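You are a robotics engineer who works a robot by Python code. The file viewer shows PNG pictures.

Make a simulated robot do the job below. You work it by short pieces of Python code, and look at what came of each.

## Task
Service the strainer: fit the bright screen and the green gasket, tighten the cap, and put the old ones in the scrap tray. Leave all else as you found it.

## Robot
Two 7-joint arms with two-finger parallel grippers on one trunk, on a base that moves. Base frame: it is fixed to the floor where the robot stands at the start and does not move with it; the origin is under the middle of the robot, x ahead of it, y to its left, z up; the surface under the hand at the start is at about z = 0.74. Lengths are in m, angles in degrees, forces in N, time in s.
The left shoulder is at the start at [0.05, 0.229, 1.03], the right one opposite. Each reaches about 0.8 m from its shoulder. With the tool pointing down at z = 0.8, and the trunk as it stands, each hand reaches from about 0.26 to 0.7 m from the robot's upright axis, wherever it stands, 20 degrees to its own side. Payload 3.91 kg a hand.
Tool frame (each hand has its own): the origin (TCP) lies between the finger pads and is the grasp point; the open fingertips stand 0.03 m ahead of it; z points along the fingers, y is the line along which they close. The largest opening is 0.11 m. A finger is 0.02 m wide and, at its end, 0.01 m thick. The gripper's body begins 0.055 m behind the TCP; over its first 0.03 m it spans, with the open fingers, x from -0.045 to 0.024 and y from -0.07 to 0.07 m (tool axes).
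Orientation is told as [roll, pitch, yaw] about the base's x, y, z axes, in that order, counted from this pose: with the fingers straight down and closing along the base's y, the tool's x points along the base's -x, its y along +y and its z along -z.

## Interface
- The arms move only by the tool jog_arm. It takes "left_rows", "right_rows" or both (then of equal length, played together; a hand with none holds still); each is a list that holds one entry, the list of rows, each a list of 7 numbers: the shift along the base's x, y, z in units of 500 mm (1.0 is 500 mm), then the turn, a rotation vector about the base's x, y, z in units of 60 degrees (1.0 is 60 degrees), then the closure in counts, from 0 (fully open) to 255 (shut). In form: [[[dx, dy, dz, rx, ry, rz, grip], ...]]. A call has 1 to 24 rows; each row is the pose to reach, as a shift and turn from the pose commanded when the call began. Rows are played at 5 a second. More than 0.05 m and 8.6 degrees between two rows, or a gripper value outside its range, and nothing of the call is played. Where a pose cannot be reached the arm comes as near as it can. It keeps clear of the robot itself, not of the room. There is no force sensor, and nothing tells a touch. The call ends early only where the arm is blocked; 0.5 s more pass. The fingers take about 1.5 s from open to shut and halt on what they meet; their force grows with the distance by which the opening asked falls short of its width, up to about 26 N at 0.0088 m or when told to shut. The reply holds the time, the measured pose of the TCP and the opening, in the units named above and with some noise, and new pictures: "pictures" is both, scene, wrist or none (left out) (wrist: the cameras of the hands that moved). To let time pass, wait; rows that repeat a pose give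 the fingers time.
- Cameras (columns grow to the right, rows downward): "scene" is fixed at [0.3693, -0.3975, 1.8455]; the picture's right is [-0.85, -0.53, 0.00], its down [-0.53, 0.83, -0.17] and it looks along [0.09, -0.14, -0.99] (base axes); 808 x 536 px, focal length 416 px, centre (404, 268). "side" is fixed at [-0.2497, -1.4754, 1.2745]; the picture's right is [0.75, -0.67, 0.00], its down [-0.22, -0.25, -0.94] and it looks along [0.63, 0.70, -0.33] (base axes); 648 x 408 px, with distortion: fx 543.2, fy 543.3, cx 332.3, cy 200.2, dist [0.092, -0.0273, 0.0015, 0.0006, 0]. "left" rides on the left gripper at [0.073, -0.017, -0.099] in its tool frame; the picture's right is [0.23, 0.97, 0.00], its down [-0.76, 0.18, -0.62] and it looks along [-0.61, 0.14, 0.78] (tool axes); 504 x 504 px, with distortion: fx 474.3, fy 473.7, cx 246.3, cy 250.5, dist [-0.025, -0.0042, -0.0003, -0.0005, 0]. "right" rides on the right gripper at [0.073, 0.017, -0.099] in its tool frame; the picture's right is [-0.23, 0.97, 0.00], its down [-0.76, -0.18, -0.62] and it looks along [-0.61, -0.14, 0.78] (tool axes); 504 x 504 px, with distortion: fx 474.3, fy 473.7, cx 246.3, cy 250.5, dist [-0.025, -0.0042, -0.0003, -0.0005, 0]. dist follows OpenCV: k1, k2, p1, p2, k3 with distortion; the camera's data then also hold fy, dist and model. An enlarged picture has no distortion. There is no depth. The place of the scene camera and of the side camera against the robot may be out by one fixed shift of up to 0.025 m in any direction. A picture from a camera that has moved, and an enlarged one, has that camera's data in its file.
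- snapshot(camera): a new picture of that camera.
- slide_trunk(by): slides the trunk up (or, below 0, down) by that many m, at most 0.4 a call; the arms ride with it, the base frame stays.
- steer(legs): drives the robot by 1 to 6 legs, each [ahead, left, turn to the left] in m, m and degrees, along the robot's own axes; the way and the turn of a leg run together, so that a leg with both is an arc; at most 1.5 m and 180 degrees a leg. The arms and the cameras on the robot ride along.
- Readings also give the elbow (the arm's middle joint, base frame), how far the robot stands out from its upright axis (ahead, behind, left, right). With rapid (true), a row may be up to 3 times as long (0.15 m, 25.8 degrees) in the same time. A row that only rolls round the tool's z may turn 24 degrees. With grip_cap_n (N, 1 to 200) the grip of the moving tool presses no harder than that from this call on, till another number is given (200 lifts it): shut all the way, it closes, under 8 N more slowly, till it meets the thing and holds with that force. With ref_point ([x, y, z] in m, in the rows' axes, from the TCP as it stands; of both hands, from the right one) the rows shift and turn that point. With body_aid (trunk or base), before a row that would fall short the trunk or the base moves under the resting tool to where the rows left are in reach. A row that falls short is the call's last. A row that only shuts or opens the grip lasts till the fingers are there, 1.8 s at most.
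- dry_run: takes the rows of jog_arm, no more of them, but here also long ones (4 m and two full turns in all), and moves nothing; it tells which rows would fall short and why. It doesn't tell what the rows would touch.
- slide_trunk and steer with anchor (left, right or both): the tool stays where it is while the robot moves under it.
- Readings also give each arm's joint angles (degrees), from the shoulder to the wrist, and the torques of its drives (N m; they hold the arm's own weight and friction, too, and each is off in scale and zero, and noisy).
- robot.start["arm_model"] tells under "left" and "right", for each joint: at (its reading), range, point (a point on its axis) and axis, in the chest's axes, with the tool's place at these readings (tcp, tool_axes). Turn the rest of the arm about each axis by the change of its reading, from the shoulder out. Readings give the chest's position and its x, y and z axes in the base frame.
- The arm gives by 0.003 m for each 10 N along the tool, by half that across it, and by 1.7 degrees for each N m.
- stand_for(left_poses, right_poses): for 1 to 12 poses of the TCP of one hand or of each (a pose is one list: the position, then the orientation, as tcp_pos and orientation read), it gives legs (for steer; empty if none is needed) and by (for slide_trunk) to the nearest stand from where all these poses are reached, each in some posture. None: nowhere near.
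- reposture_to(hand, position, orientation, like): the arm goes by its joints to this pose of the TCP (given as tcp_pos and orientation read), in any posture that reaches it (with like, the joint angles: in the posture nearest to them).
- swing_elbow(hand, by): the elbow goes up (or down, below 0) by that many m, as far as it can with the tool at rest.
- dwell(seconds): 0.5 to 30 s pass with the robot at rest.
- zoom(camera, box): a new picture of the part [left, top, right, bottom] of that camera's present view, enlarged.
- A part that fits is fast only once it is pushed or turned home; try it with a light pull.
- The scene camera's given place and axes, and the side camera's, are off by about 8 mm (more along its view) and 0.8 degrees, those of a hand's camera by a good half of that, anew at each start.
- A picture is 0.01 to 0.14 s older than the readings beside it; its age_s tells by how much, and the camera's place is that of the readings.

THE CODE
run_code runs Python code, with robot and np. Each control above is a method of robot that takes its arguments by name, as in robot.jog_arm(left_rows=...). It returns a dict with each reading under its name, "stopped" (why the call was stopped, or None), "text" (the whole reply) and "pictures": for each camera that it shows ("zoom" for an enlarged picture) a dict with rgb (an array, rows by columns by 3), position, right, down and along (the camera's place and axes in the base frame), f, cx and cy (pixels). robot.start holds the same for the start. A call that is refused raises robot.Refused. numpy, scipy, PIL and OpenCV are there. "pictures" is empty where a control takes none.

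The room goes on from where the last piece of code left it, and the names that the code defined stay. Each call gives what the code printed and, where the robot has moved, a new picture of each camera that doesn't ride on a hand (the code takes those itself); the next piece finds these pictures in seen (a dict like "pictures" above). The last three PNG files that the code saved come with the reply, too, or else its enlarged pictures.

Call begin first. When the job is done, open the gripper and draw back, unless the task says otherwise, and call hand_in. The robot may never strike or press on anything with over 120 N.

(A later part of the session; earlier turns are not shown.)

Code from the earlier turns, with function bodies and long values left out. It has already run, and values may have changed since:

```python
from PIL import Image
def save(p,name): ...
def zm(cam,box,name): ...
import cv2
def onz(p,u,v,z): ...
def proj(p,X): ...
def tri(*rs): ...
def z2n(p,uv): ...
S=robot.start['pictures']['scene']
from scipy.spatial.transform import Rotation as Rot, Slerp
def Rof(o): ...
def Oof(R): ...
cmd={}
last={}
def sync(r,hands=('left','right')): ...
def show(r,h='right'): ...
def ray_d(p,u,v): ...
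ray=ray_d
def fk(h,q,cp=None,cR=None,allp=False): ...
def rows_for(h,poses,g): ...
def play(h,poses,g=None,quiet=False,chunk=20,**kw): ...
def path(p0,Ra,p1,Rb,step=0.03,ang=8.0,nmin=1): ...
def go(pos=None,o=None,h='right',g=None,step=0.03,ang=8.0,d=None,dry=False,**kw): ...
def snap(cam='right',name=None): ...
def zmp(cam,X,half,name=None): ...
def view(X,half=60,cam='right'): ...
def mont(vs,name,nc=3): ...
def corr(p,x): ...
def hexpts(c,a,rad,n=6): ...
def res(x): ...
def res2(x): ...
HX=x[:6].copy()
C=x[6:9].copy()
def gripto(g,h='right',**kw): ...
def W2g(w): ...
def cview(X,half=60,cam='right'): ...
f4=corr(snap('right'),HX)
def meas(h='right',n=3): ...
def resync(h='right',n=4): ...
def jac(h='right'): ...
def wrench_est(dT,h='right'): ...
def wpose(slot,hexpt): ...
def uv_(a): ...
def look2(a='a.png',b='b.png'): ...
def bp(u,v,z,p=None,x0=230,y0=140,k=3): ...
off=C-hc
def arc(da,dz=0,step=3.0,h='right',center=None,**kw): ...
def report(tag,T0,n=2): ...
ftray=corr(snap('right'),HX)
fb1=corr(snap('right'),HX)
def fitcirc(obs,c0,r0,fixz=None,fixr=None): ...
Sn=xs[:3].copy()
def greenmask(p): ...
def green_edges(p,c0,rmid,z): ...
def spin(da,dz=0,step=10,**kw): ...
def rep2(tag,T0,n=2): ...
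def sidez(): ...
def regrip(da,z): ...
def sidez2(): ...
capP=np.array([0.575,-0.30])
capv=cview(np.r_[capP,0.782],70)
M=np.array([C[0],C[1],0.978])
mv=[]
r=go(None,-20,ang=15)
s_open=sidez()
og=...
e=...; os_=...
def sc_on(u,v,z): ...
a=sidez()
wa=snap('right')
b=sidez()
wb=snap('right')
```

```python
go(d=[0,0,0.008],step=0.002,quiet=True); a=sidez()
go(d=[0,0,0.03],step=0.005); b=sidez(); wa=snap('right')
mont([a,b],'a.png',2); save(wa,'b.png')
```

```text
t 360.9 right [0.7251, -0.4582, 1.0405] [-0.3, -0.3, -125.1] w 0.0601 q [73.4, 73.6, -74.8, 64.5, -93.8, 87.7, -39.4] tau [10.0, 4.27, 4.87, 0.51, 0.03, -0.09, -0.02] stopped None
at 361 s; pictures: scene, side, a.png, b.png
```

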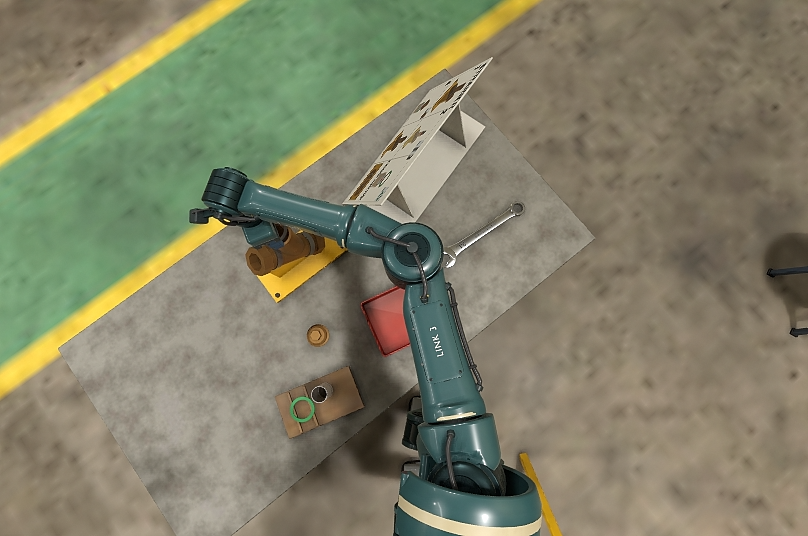

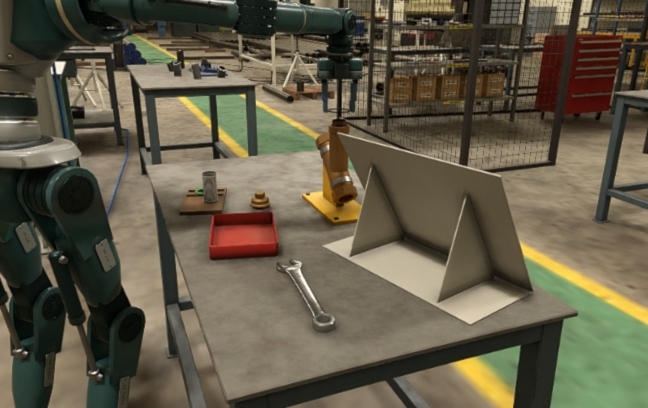

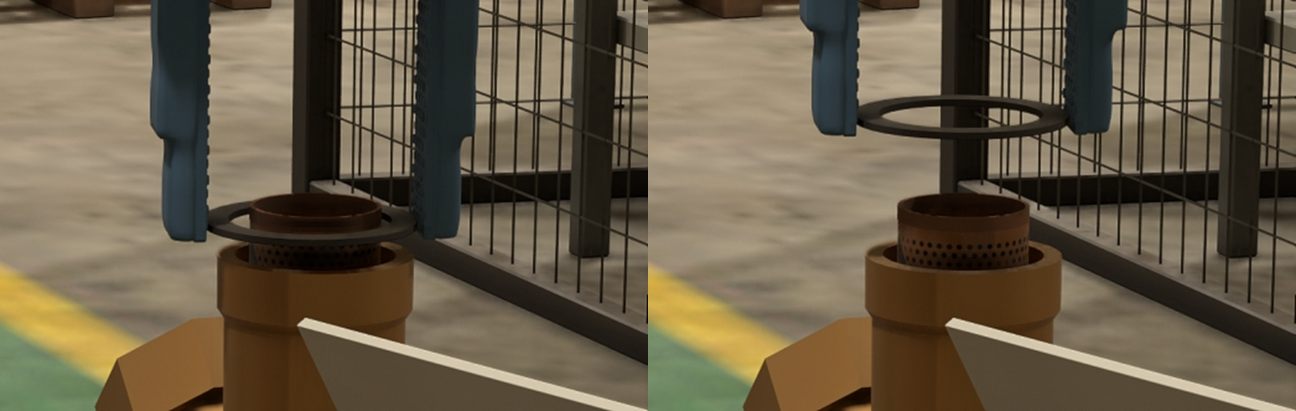

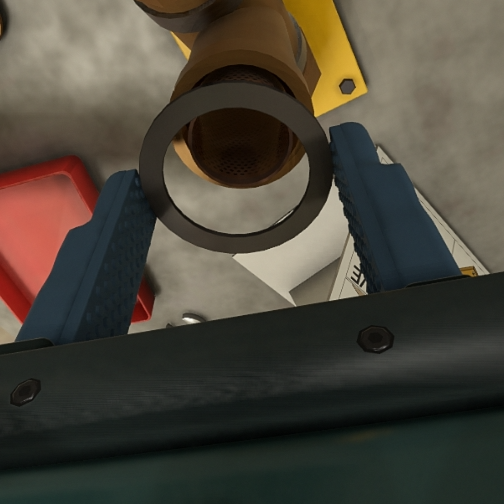

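```python
TC=np.array([0.41,-0.469,0]); tl=uv_(58)
gp=TC-0.05*tl
go([0.62,-0.44,1.06],-122,step=0.025,quiet=True)
go([0.47,-0.45,1.03],step=0.025,quiet=True)
go([gp[0],gp[1],0.88],dry=True)
go([gp[0],gp[1],0.88],step=0.025); meas(n=1); ft=corr(snap('right','a.png'),HX)
go([gp[0],gp[1],0.79],step=0.015)
p,R,T0=meas()
for z in (0.782,0.779,0.776,0.774):
    go([gp[0],gp[1],z],quiet=True); p,F,T=rep2(z,T0)
    if F[2]<-2.5: break
snap('right','b.png');
```

```text
every row is in reach
t 366.3 right [0.3816, -0.5116, 0.8807] [0.0, 0.0, -122.2] w 0.0601 q [62.5, 115.1, -121.9, 120.0, -114.5, 35.8, -18.7] tau [-0.73, 5.69, 2.53, 1.01, -0.02, -0.14, -0.01] stopped None
t 368.4 right [0.3836, -0.511, 0.7909] [0.1, 0.0, -122.2] w 0.0601 q [59.5, 94.8, -134.8, 105.9, -131.4, 19.8, 6.9] tau [1.58, 6.79, 0.61, 1.05, -0.01, -0.09, -0.05] stopped None
0.782 yawc -122.0 yaw -122.1 p [ 0.3812 -0.5109  0.7823] err [-2.3  0.5  0.2] F [ 0.  -0.4  0.6] t7 0.00 w 0.0601 q7 10.7
0.779 yawc -122.0 yaw -122.3 p [ 0.3813 -0.5122  0.7798] err [-2.2 -0.8  0.8] F [-0.4  0.6 -1.1] t7 0.00 w 0.0601 q7 11.9
0.776 yawc -122.0 yaw -122.3 p [ 0.3831 -0.5106  0.776 ] err [-0.5  0.9  0. ] F [-0.2  0.1 -0.1] t7 -0.01 w 0.0601 q7 13.5
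0.774 yawc -122.0 yaw -122.3 p [ 0.3822 -0.5106  0.7747] err [-1.3  0.8  0.7] F [-0.9 -0.2  0.2] t7 -0.02 w 0.0601 q7 14.6
at 376 s; pictures: scene, side, a.png, b.png
```

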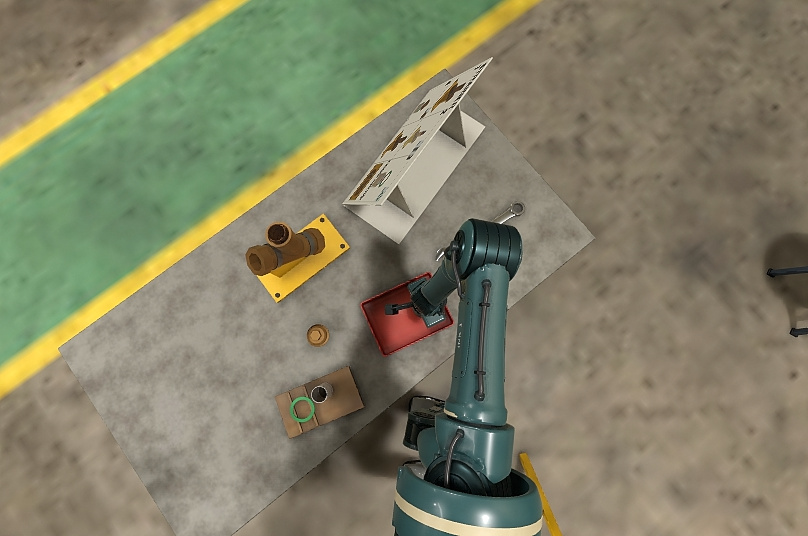

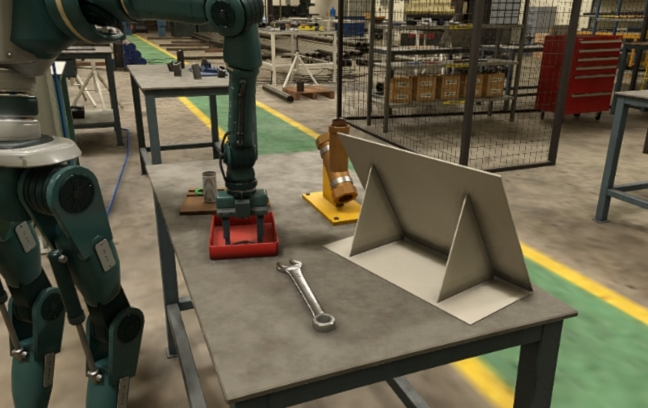

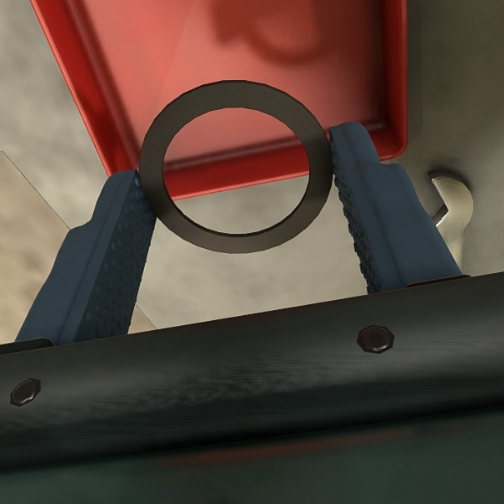

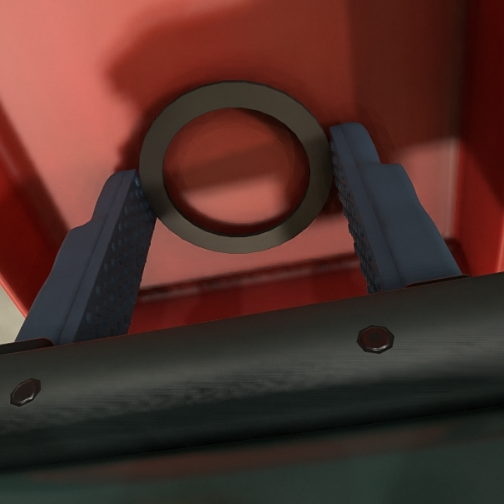

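```python
gripto(W2g(0.074),quiet=True)
go(d=[0,0,0.10],step=0.02,quiet=True); wa=snap('right')
go([0.47,-0.45,1.04],step=0.03,quiet=True)
gripto(W2g(0.056),quiet=True)
r=go([os_[0]+0.0008,os_[1],1.06],-125,step=0.03); print(r['right_elbow'])
go([os_[0]+0.0008,os_[1],1.0075],step=0.01); p,R,T0=meas(n=2); print(p)
a=sidez(); wb=snap('right')
gripto(255,grip_cap_n=8); meas(n=1); print(last['right_width'])
b=sidez(); wc=snap('right')
mont([a,b],'a.png',2); mont([wa,wb,wc],'b.png',3)
```

```text
t 384.1 right [0.7242, -0.455, 1.0601] [-0.2, 0.0, -124.8] w 0.0564 q [64.2, 72.3, -57.8, 65.1, -99.9, 93.6, -39.8] tau [9.87, 6.48, 4.33, 0.9, -0.07, -0.25, 0.04] stopped None
[0.4329, -0.5156, 1.2366]
t 385.8 right [0.725, -0.4565, 1.0072] [-0.1, 0.0, -124.6] w 0.0564 q [58.3, 71.2, -59.3, 63.4, -98.9, 86.0, -40.4] tau [10.08, 7.44, 4.64, 0.45, 0.0, -0.25, -0.01] stopped None
[ 0.725  -0.4567  1.0069]
t 388.5 right [0.7251, -0.4567, 1.007] [0.0, 0.0, -125.2] w 0.037 q [58.2, 71.2, -59.3, 63.4, -98.9, 85.9, -39.9] tau [10.04, 7.11, 4.63, 0.79, 0.01, -0.19, -0.03] stopped None
0.037
at 389 s; pictures: scene, side, a.png, b.png
```

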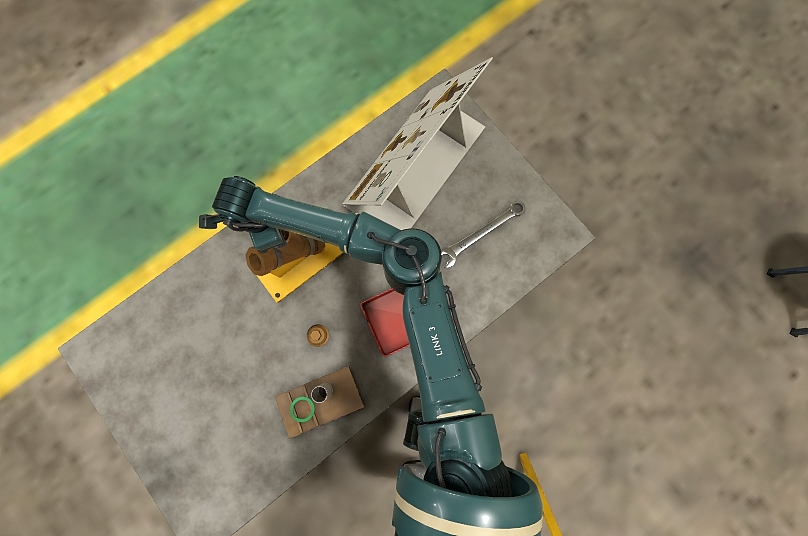

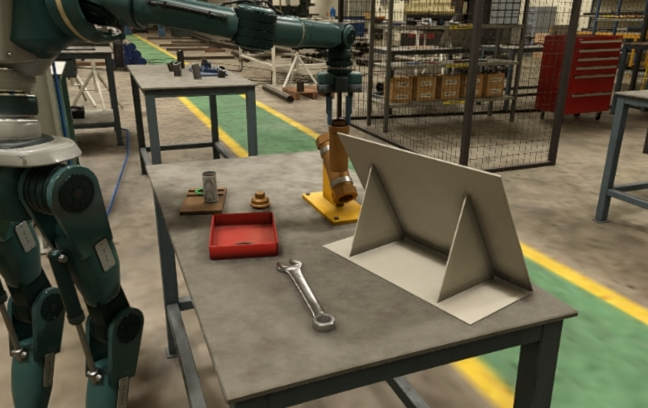

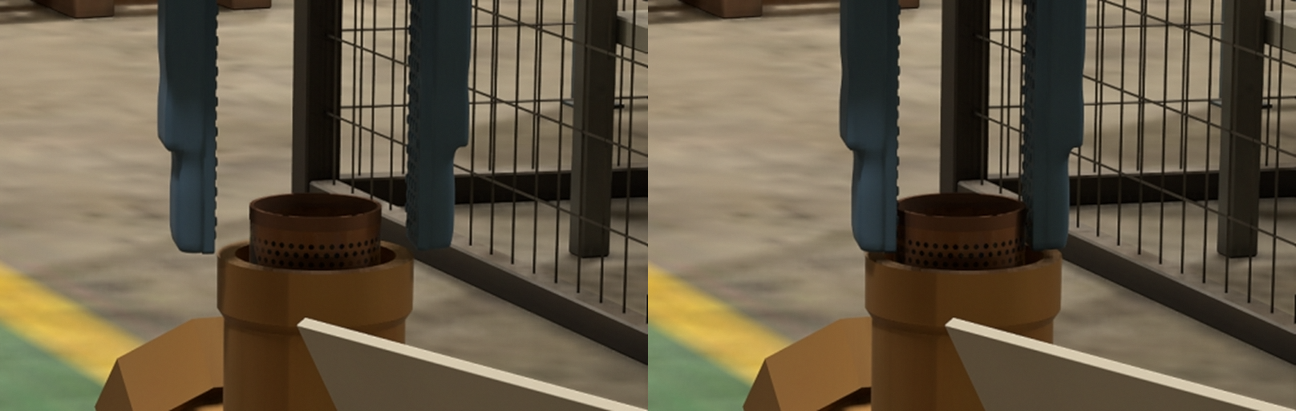

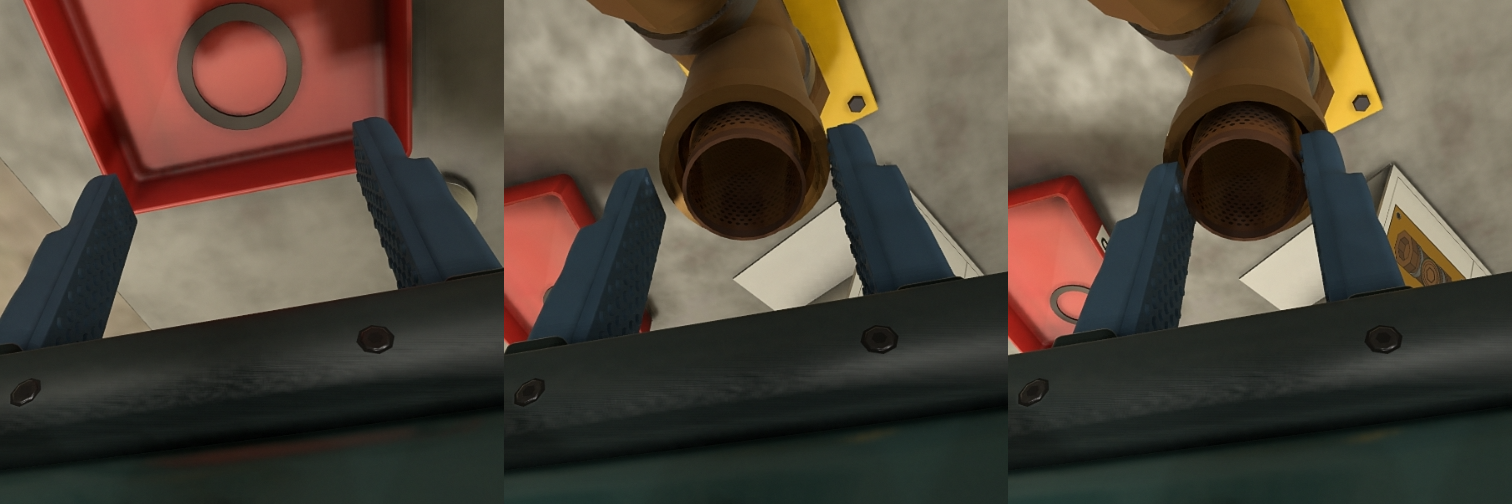

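```python
seatcmd=cmd['right'][0].copy()
def sidez3(): return robot.zoom(camera='side',box=[275,60,405,142])['pictures']['zoom']
go(d=[0,0,0.01],step=0.003,quiet=True); rep2('up',T0,1); a=sidez3()
go(d=[0,0,0.03],step=0.006,quiet=True); rep2('up',T0,1); b=sidez3()
go(d=[0,0,0.055],step=0.008,quiet=True); rep2('up',T0,1); c=sidez3()
mont([a,b,c],'a.png',3); snap('right','b.png');
```

```text
up yawc -125.0 yaw -125.2 p [ 0.7251 -0.4568  1.0177] err [-1.6 -0.6  0.2] F [1.6 0.4 0. ] t7 -0.03 w 0.037 q7 -39.7
up yawc -125.0 yaw -125.2 p [ 0.7247 -0.4569  1.0477] err [-2.  -0.7  0.2] F [2.6 1.3 0.2] t7 -0.04 w 0.037 q7 -39.4
up yawc -125.0 yaw -125.2 p [ 0.7261 -0.4562  1.1026] err [-0.6  0.   0.1] F [7.1 3.5 1.1] t7 0.00 w 0.037 q7 -39.6
at 395 s; pictures: scene, side, a.png, b.png
```

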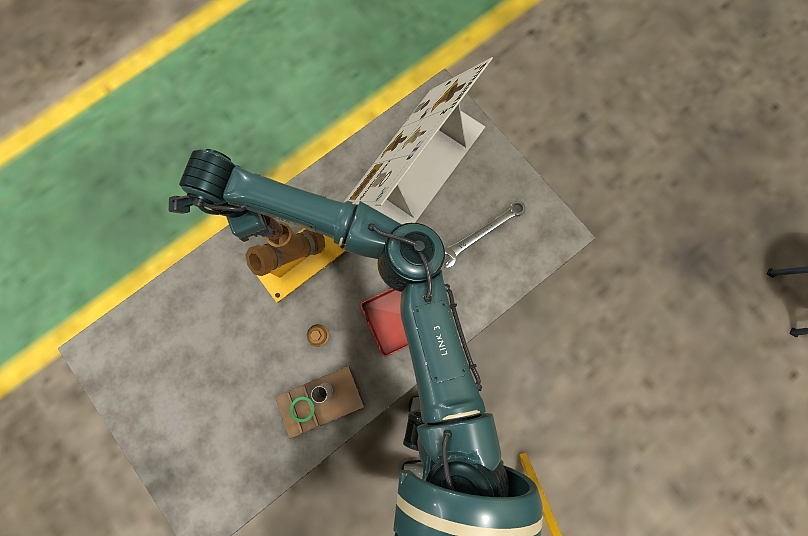

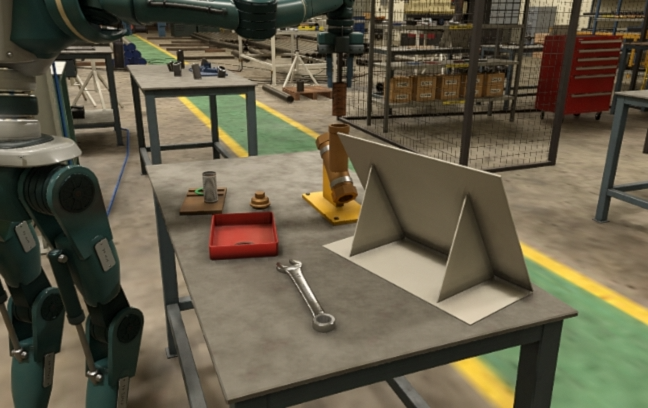

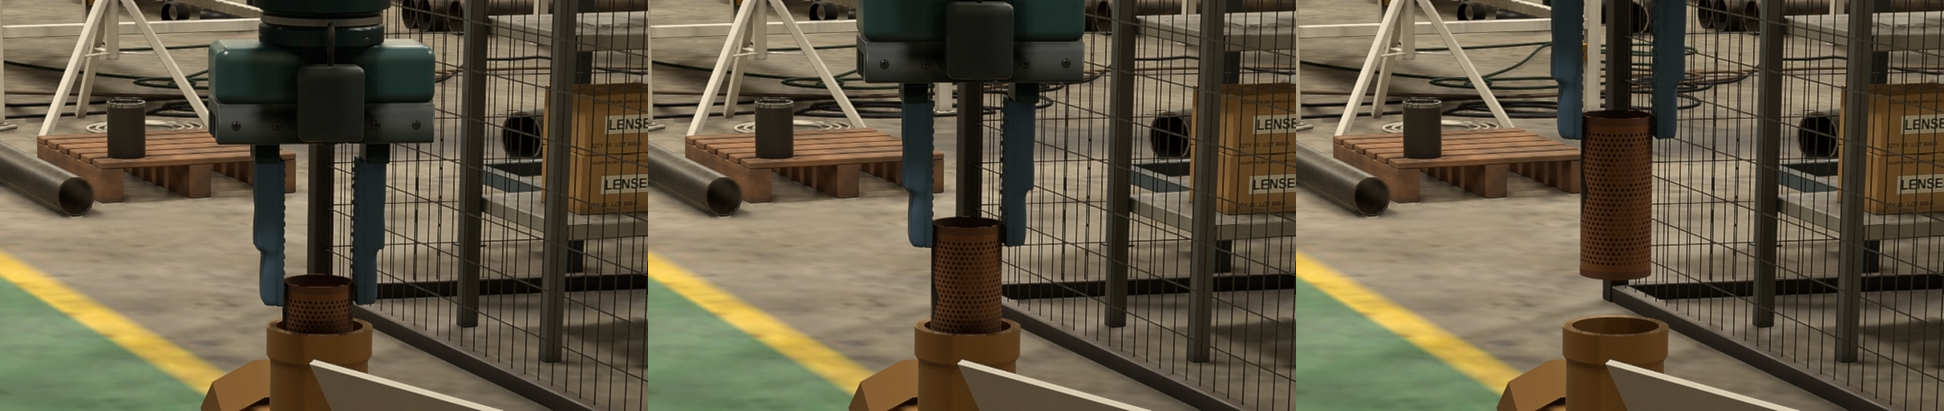

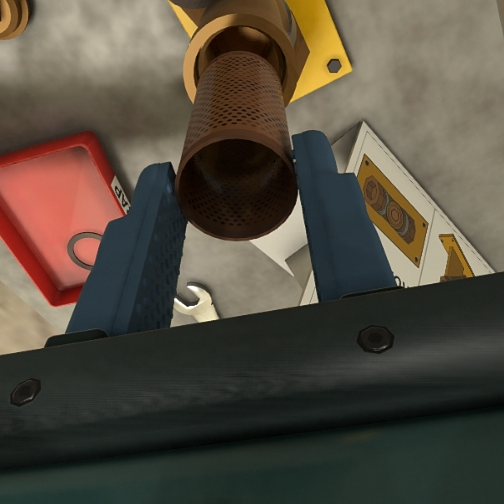

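```python
floor=0.743
Rt=Rot.from_rotvec(np.cross([0,0,-1],tl)*np.radians(35)).as_matrix()@Rof([0,0,-122]); print(Rt[:,2],Rt[:,0])
def lay_pose(th,dz=0):
    t=np.radians(th); E=TC+0.068*tl+np.array([0,0,floor+dz])
    up=-np.sin(t)*tl+np.cos(t)*np.array([0,0,1]); side=np.cos(t)*tl+np.sin(t)*np.array([0,0,1])
    gp_=E+0.019*side+0.077*up
    return gp_-0.0235*Rt[:,2]
for th in (35,60,90): print(lay_pose(th))
go([0.62,-0.43,1.12],-122,step=0.025,quiet=True)
go([0.46,-0.43,1.08],step=0.025,quiet=True)
go([0.43,-0.45,0.98],step=0.025,quiet=True)
go(lay_pose(35,0.07),Rt,dry=True)
r=go(lay_pose(35,0.07),Rt,step=0.015,ang=4); print(r['right_elbow'])
snap('right','a.png'); zm('side',[190,150,310,270],'b.png');
```

```text
[ 0.3039  0.4864 -0.8192] [0.4341 0.6947 0.5736]
[ 0.4237 -0.447   0.8362]
[ 0.4086 -0.4713  0.8172]
[ 0.3981 -0.4881  0.7813]
every row is in reach
t 402.4 right [0.422, -0.4466, 0.9064] [0.0, 34.8, -122.0] w 0.037 q [84.3, 127.0, -134.1, 116.7, -61.7, 25.0, -78.7] tau [-2.81, 1.85, 3.48, 1.29, 0.28, -0.22, -0.01] stopped None
[0.1664, -0.6047, 1.2783]
at 402 s; pictures: scene, side, a.png, b.png
```

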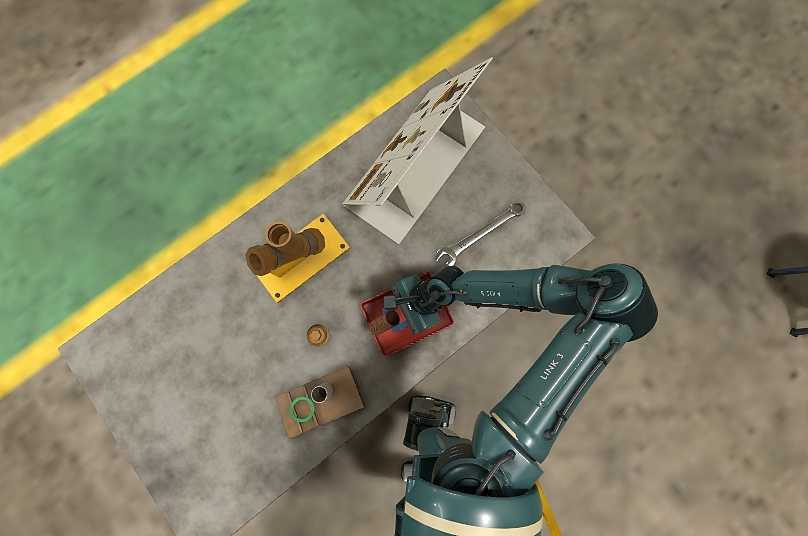

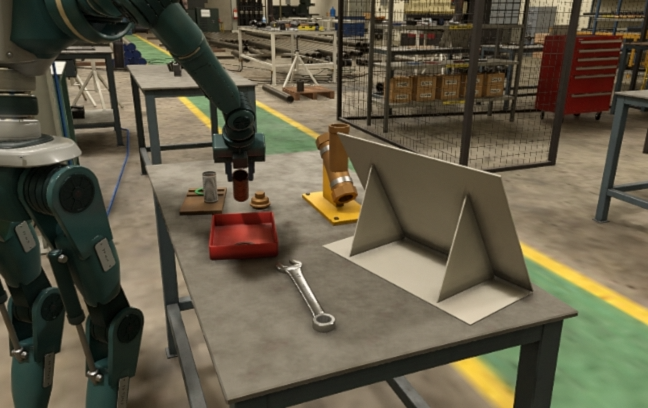

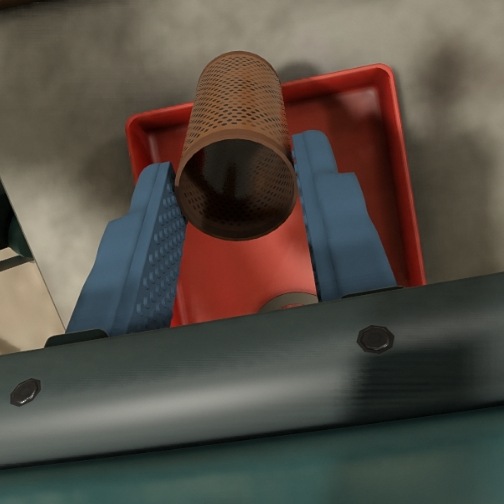

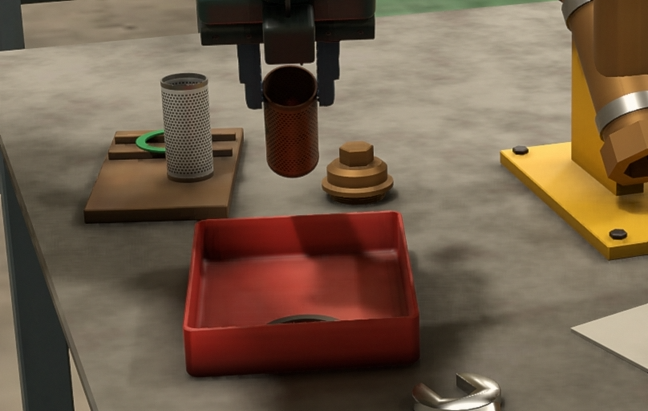

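```python
fw=corr(snap('right'),HX); tn=uv_(-32)
for uv in [(128,118),(390,66),(425,285)]:
    X=onz(fw,*uv,0.779)-TC; print(X@tl,X@tn)
def lay_pose(th,dz=0):
    t=np.radians(th); E=TC+0.047*tl+0.015*tn+np.array([0,0,floor+dz])
    up=-np.sin(t)*tl+np.cos(t)*np.array([0,0,1]); side=np.cos(t)*tl+np.sin(t)*np.array([0,0,1])
    gp_=E+0.019*side+0.077*up
    return gp_-0.0235*Rt[:,2]
go(lay_pose(35,0.06),quiet=True)
go(lay_pose(35,0.008),step=0.012,quiet=True); p,R,T0=meas(n=2)
gripto(255,grip_cap_n=4,quiet=True)
go(lay_pose(35,0.0),step=0.004,quiet=True); rep2(35,T0); ims=[snap('right')]
for th in (42,50,60,70,80,87):
    go(lay_pose(th,0.0005),step=0.004,quiet=True); p,F,T=rep2(th,T0); ims.append(snap('right'))
    if F[2]<-6: break
mont(ims,'a.png',4)
```

```text
0.09699682849255224 -0.0702352874064885
0.09247857176828408 0.07377560560019618
-0.024079704820273145 0.0722307656729352
35 yawc -122.0 yaw -122.1 p [ 0.4249 -0.473   0.8363] err [-0.5 -0.2  0.1] F [ 0.7  0.  -1. ] t7 -0.04 w 0.0373 q7 -79.8
42 yawc -122.0 yaw -122.1 p [ 0.4209 -0.4798  0.834 ] err [0.2 0.4 1.3] F [-1.2  0.6 -1.8] t7 0.04 w 0.0373 q7 -82.4
50 yawc -122.0 yaw -122.1 p [ 0.4143 -0.489   0.828 ] err [-1.4 -0.8  1.3] F [-1.4 -0.1 -1.2] t7 -0.01 w 0.0373 q7 -85.2
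60 yawc -122.0 yaw -122.2 p [ 0.4081 -0.4967  0.8177] err [-2.1  0.3 -0. ] F [-0.4 -0.2  0.3] t7 0.03 w 0.0372 q7 -88.3
70 yawc -122.0 yaw -122.0 p [ 0.4042 -0.5042  0.8084] err [-1.4  0.2  1.5] F [ 0.4 -0.9 -1.6] t7 -0.03 w 0.0369 q7 -91.0
80 yawc -122.0 yaw -122.1 p [ 0.3996 -0.5111  0.7965] err [-2.4 -1.1  1.7] F [ 1.  -1.2 -1.9] t7 0.01 w 0.0363 q7 -93.7
!! time: 419.6
left_tcp_pos: [0.4951, 0.1347, 1.2066]
left_orientation: [-0.1, 0.0, 25.1]
left_width: 0.1098
left_joint angles: [101.1, 17.2, -83.4, 80.6, -81.0, 101.4, -115.0]
left_joint torques: [12.28, 0.22, 4.64, -0.85, 0.05, -0.12, -0.06]
left_elbow: [0.2577, 0.3076, 1.3323]
right_tcp_pos: [0.401, -0.5145, 0.7904]
right_orientation: [-0.2, 34.9, -122.2]
right_width: 0.0364
right_joint angles: [122.6, 146.6, -146.7, 87.9, -77.8, 50.7, -94.6]
right_joint torques: [-4.1, -5.19, 3.56, 2.31, 0.42, -0.18, 0.03]
right_elbow: [0.1063, -0.547, 1.1236]
right hand out of reach, approached as far as the arm can: row 3 (row 3: joint 2, 3 at its end (1 is at the shoulder); short by 0.004 m and 0.0 degrees)
right joints allow a turn about the tool's z of: [260.0, -70.0]
trunk travel left (down, up): [-0.493, 0.01]
robot x, y, heading: [0.0698, -0.111, 24.8]
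stands out: [0.533, 0.295, 0.365, 0.616]
chest position: [0.073, -0.1114, 1.2733]
chest axes: [[0.9054, 0.4245, 0.0], [-0.4245, 0.9054, 0.0001], [0.0001, -0.0001, 1.0]]
87 yawc -122.2 yaw -122.0 p [ 0.4011 -0.5145  0.7905] err [ 0.  -0.   0.1] F [ 0.5 -0.8 -1.1] t7 -0.00 w 0.0363 q7 -94.5
at 421 s; pictures: scene, side
```

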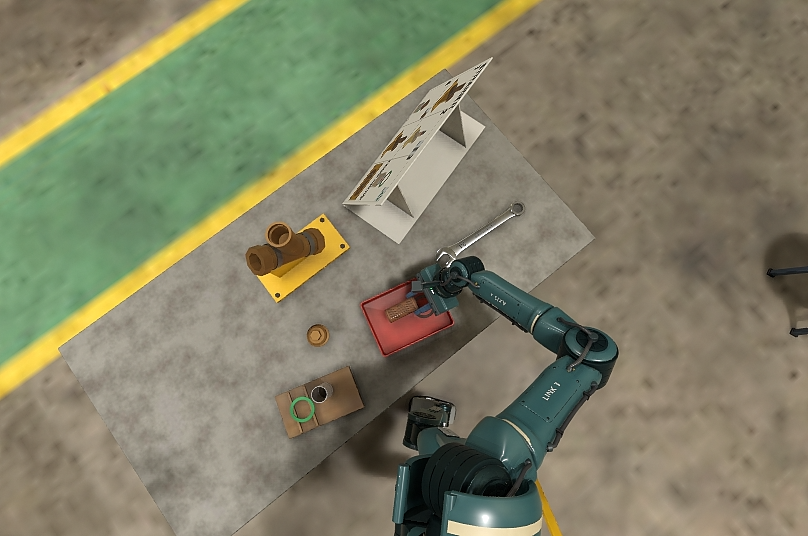

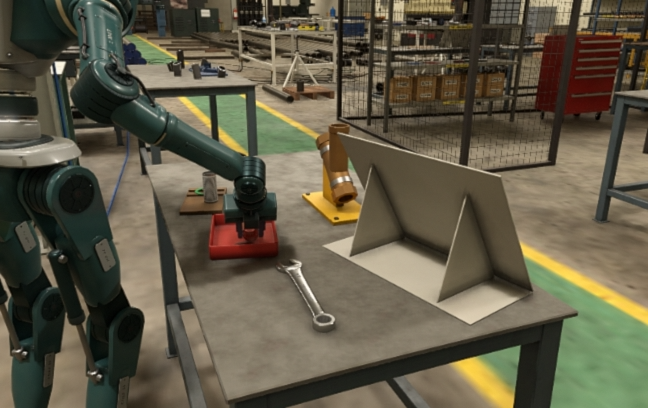

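```python
wa=snap('right')
gripto(W2g(0.05),quiet=True); meas(n=1); wb=snap('right')
go(d=[0.005,0.01,0.10],step=0.015); wc=snap('right')
go([0.45,-0.44,1.0],-122,step=0.02,ang=5); gripto(0,quiet=True)
wd=snap('right')
mont([wa,wb,wc,wd],'a.png',2)
```

```text
t 423.6 right [0.4038, -0.5035, 0.8904] [-0.1, 34.7, -122.0] w 0.0502 q [94.3, 136.3, -135.3, 106.9, -61.4, 39.3, -88.6] tau [-3.67, -0.64, 3.77, 1.21, 0.43, -0.1, -0.1] stopped None
t 425.5 right [0.4496, -0.4394, 1.0003] [-0.1, 0.2, -122.0] w 0.0502 q [59.7, 117.0, -88.3, 131.7, -97.1, 62.1, -16.3] tau [0.6, 5.38, 3.47, 0.19, 0.02, -0.22, -0.04] stopped None
at 427 s; pictures: scene, side, a.png
```

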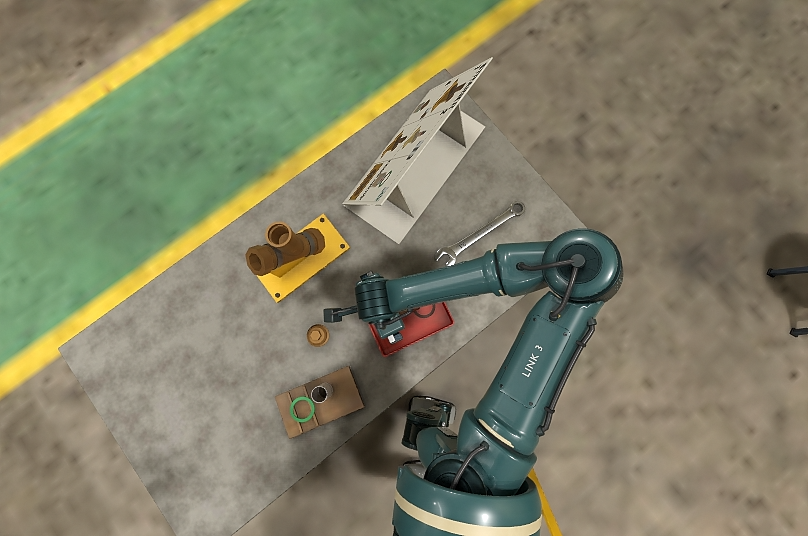

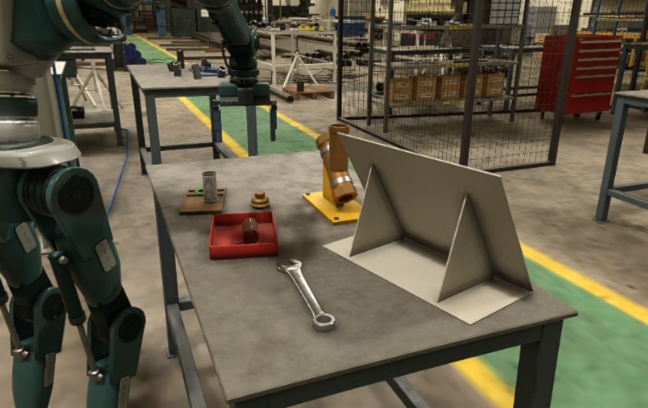

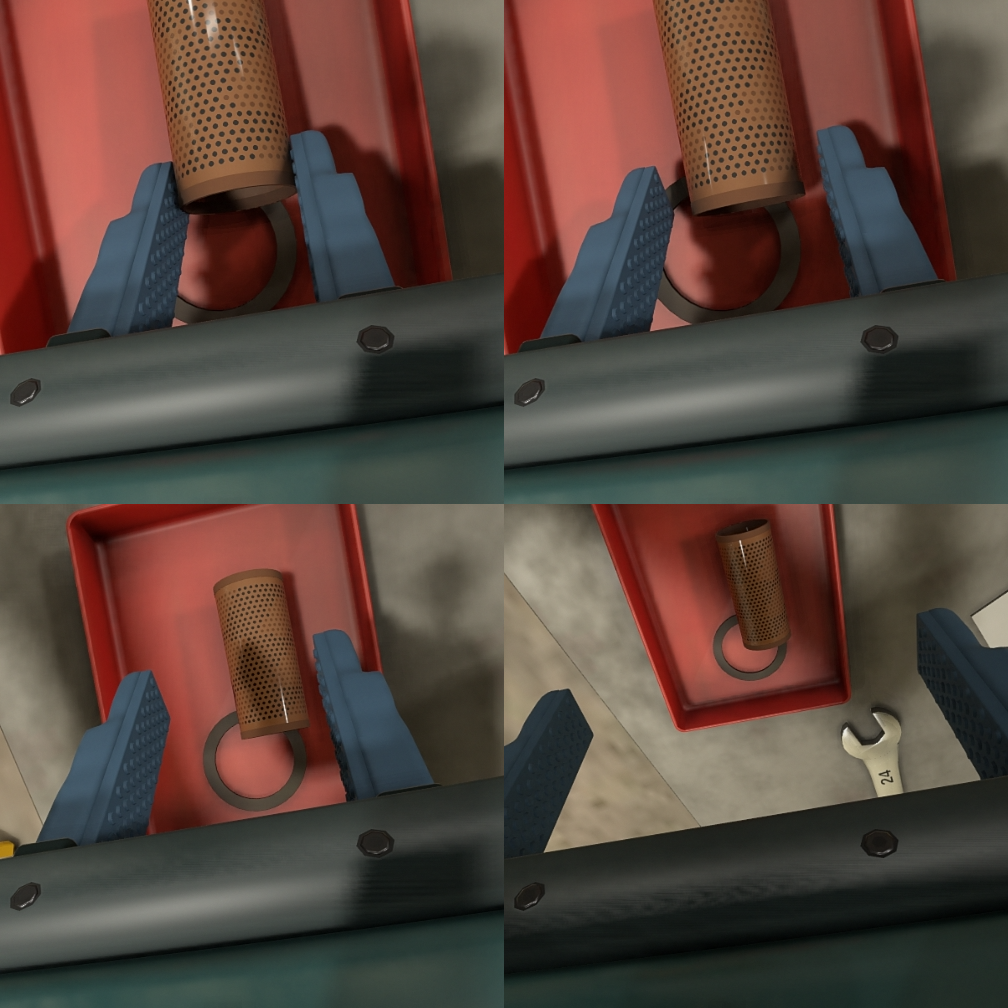

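```python
print(resync())
Rv=Rot.from_rotvec(uv_(70)*np.radians(25)).as_matrix()@Rof([0,0,-200]); print(Rv[:,2])
campos=np.array([C[0],C[1],1.19])
pv=campos-Rv@np.array([0.073,0.017,-0.099]); print(pv)
go([0.58,-0.42,1.09],-170,quiet=True)
go(pv,Rv,dry=True)
r=go(pv,Rv); print(r['right_elbow']); meas(n=1)
bv=cview(np.array([C[0],C[1],0.95]),70); 
im=np.clip((bv['rgb']/255.)**0.6*255,0,255).astype(np.uint8); mont([bv,im],'a.png',2)
```

```text
(array([ 0.4494, -0.4396,  1.0004]), array([  -0.1,    0.1, -122. ]))
[-0.3971  0.1445 -0.9063]
[ 0.6304 -0.4041  1.1311]
every row is in reach
t 432.0 right [0.6293, -0.4043, 1.1301] [-0.5, -25.3, 160.1] w 0.1099 q [74.1, 76.2, -65.8, 74.6, -77.2, 115.2, 47.6] tau [9.56, 3.75, 5.28, 0.54, 0.23, 0.12, 0.03] stopped None
[0.4213, -0.5286, 1.2668]
at 432 s; pictures: scene, side, a.png
```

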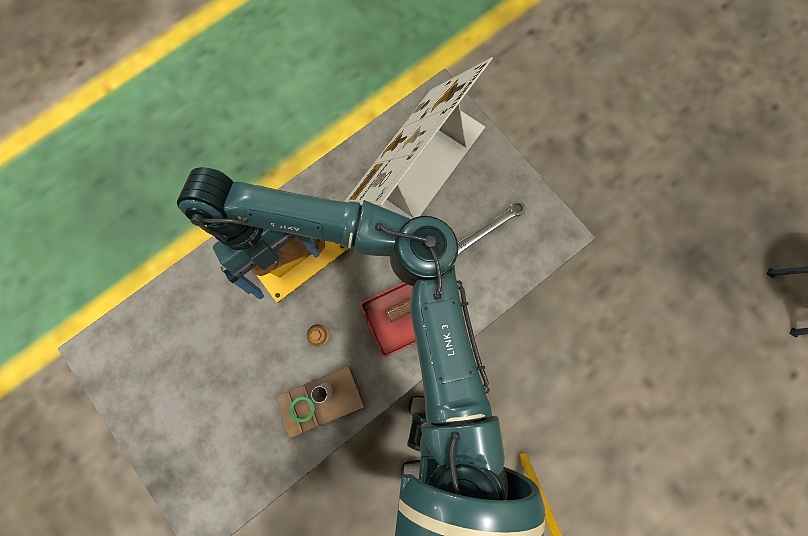

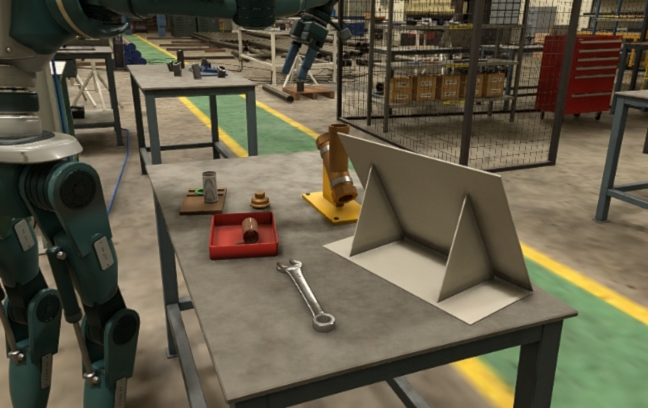

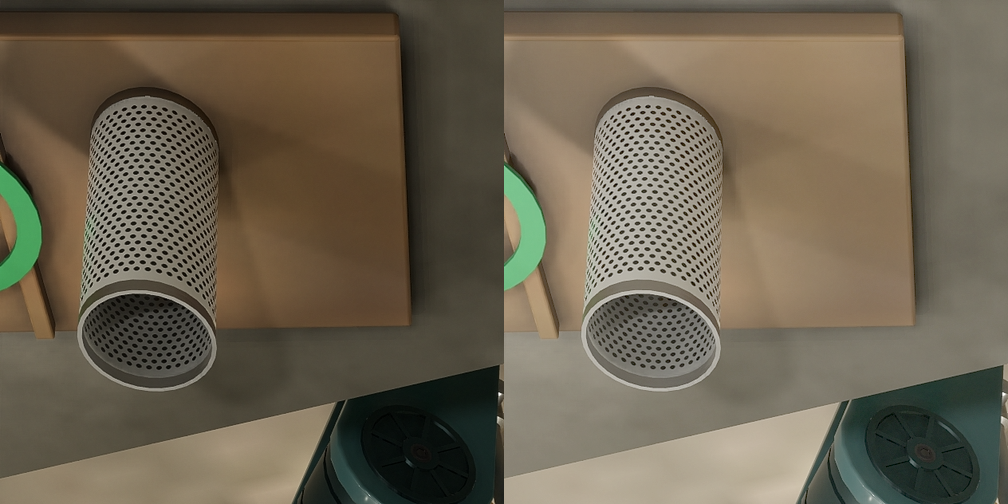

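```python
Rv=Rot.from_rotvec(uv_(70)*np.radians(-22)).as_matrix()@Rof([0,0,-200]); print(Rv[:,2])
pv=np.array([C[0],C[1],1.2])-Rv@np.array([0.073,0.017,-0.099]); print(pv)
r=go(pv,Rv,ang=6); print(r['right_elbow']); meas(n=1)
bv=cview(np.array([C[0],C[1],0.95]),75); 
im=np.clip((bv['rgb']/255.)**0.6*255,0,255).astype(np.uint8); mont([bv,im],'a.png',2)
```

```text
[ 0.352  -0.1281 -0.9272]
[ 0.7032 -0.4306  1.0809]
t 434.5 right [0.703, -0.4297, 1.0807] [-0.1, 21.7, 160.2] w 0.1099 q [65.9, 86.5, -69.2, 96.3, -109.9, 74.6, 57.5] tau [8.22, 5.57, 6.14, 0.33, -0.4, -0.43, 0.02] stopped None
[0.3775, -0.5605, 1.2765]
at 435 s; pictures: scene, side, a.png
```

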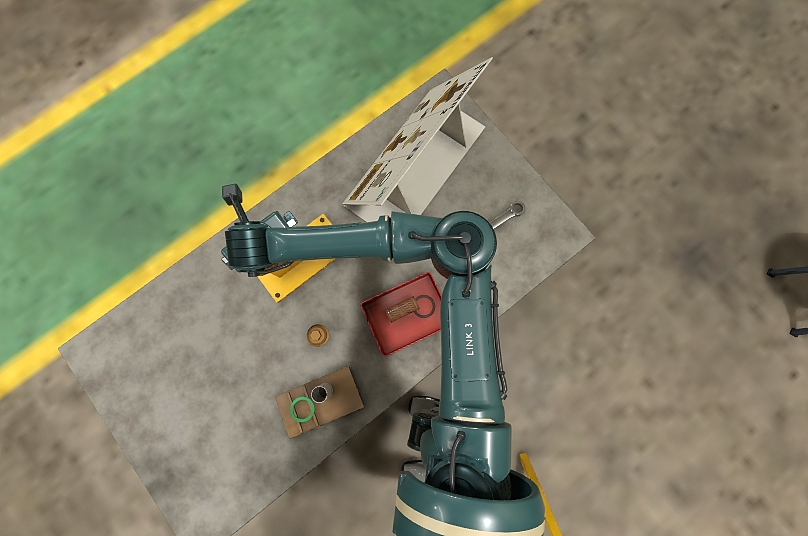

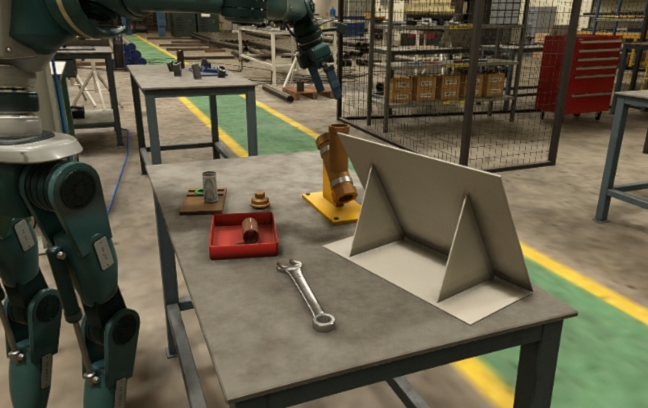

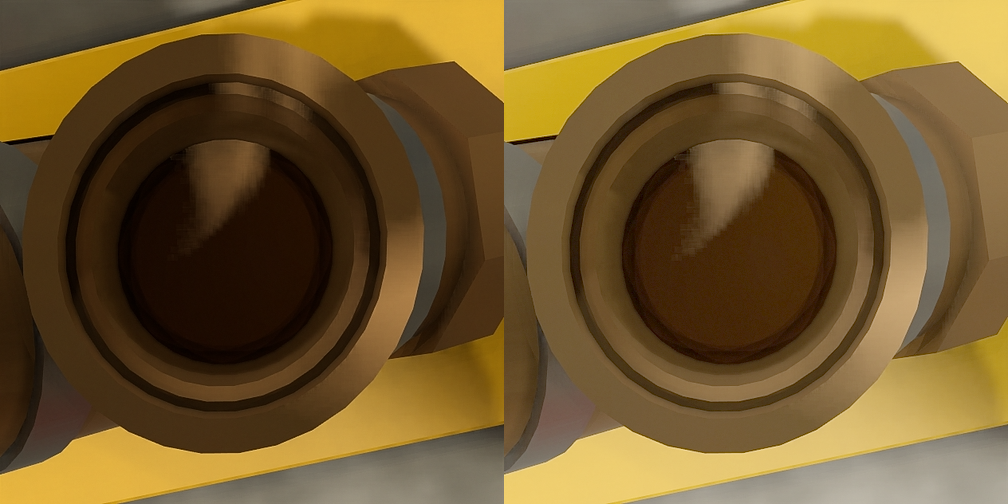

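```python
go([0.64,-0.38,1.08],-170,ang=6,quiet=True)
go([0.50,-0.22,1.0],-125,quiet=True)
gripto(W2g(0.056),quiet=True)
go([Sn[0],Sn[1],0.90],step=0.02,quiet=True); print(resync())
go([Sn[0],Sn[1],0.875],-125,step=0.01,quiet=True); meas(n=1)
v1=cview(Sn,90)
im=v1['rgb'].copy()
for X in hexpts(Sn,0,0.0188,24):
    u,v=proj(v1,X); cv2.circle(im,(int(round(u)),int(round(v))),2,(0,255,255),-1)
Image.fromarray(im).save('a.png')
```

```text
(array([ 0.4802, -0.1986,  0.9   ]), array([  -0.1  ,   -0.275, -124.8  ]))
at 448 s; pictures: scene, side, a.png
```

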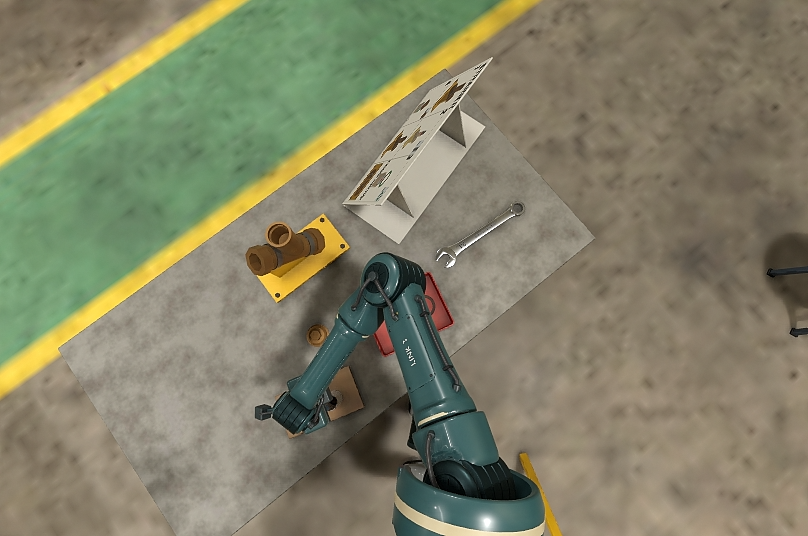

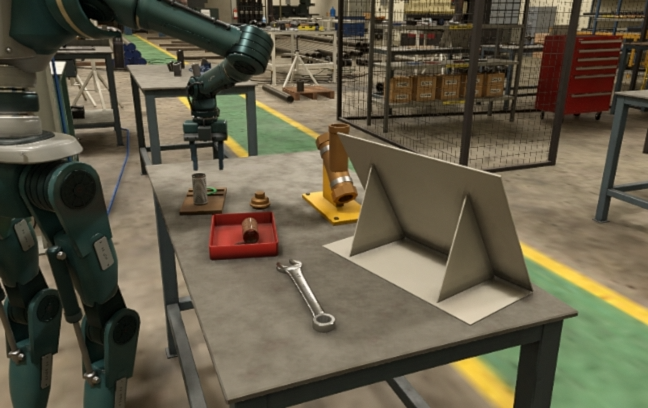

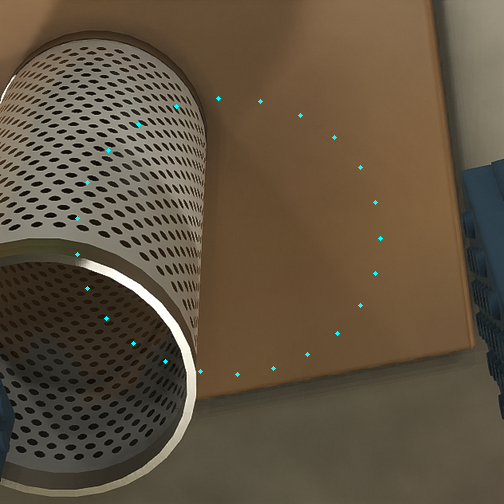

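```python
a=robot.zoom(camera='side',box=[170,145,250,225])['pictures']['zoom']; wa=corr(snap('right'),HX)
print(last['right_tcp_pos'],last['right_width'])
go(d=[0,0,0.05],step=0.015); meas(n=2)
b=robot.zoom(camera='side',box=[170,145,250,225])['pictures']['zoom']; wb=corr(snap('right'),HX)
mont([a,b],'a.png',2); mont([wa,wb],'b.png',2)
```

```text
[0.4793, -0.2018, 0.8747] 0.0561
t 448.8 right [0.4811, -0.2004, 0.9234] [0.1, 0.0, -124.8] w 0.0561 q [54.0, 63.9, -84.0, 122.5, -118.0, 76.5, 31.0] tau [8.58, 3.91, 4.03, 2.17, -0.08, -0.15, -0.01] stopped None
at 450 s; pictures: scene, side, a.png, b.png
```

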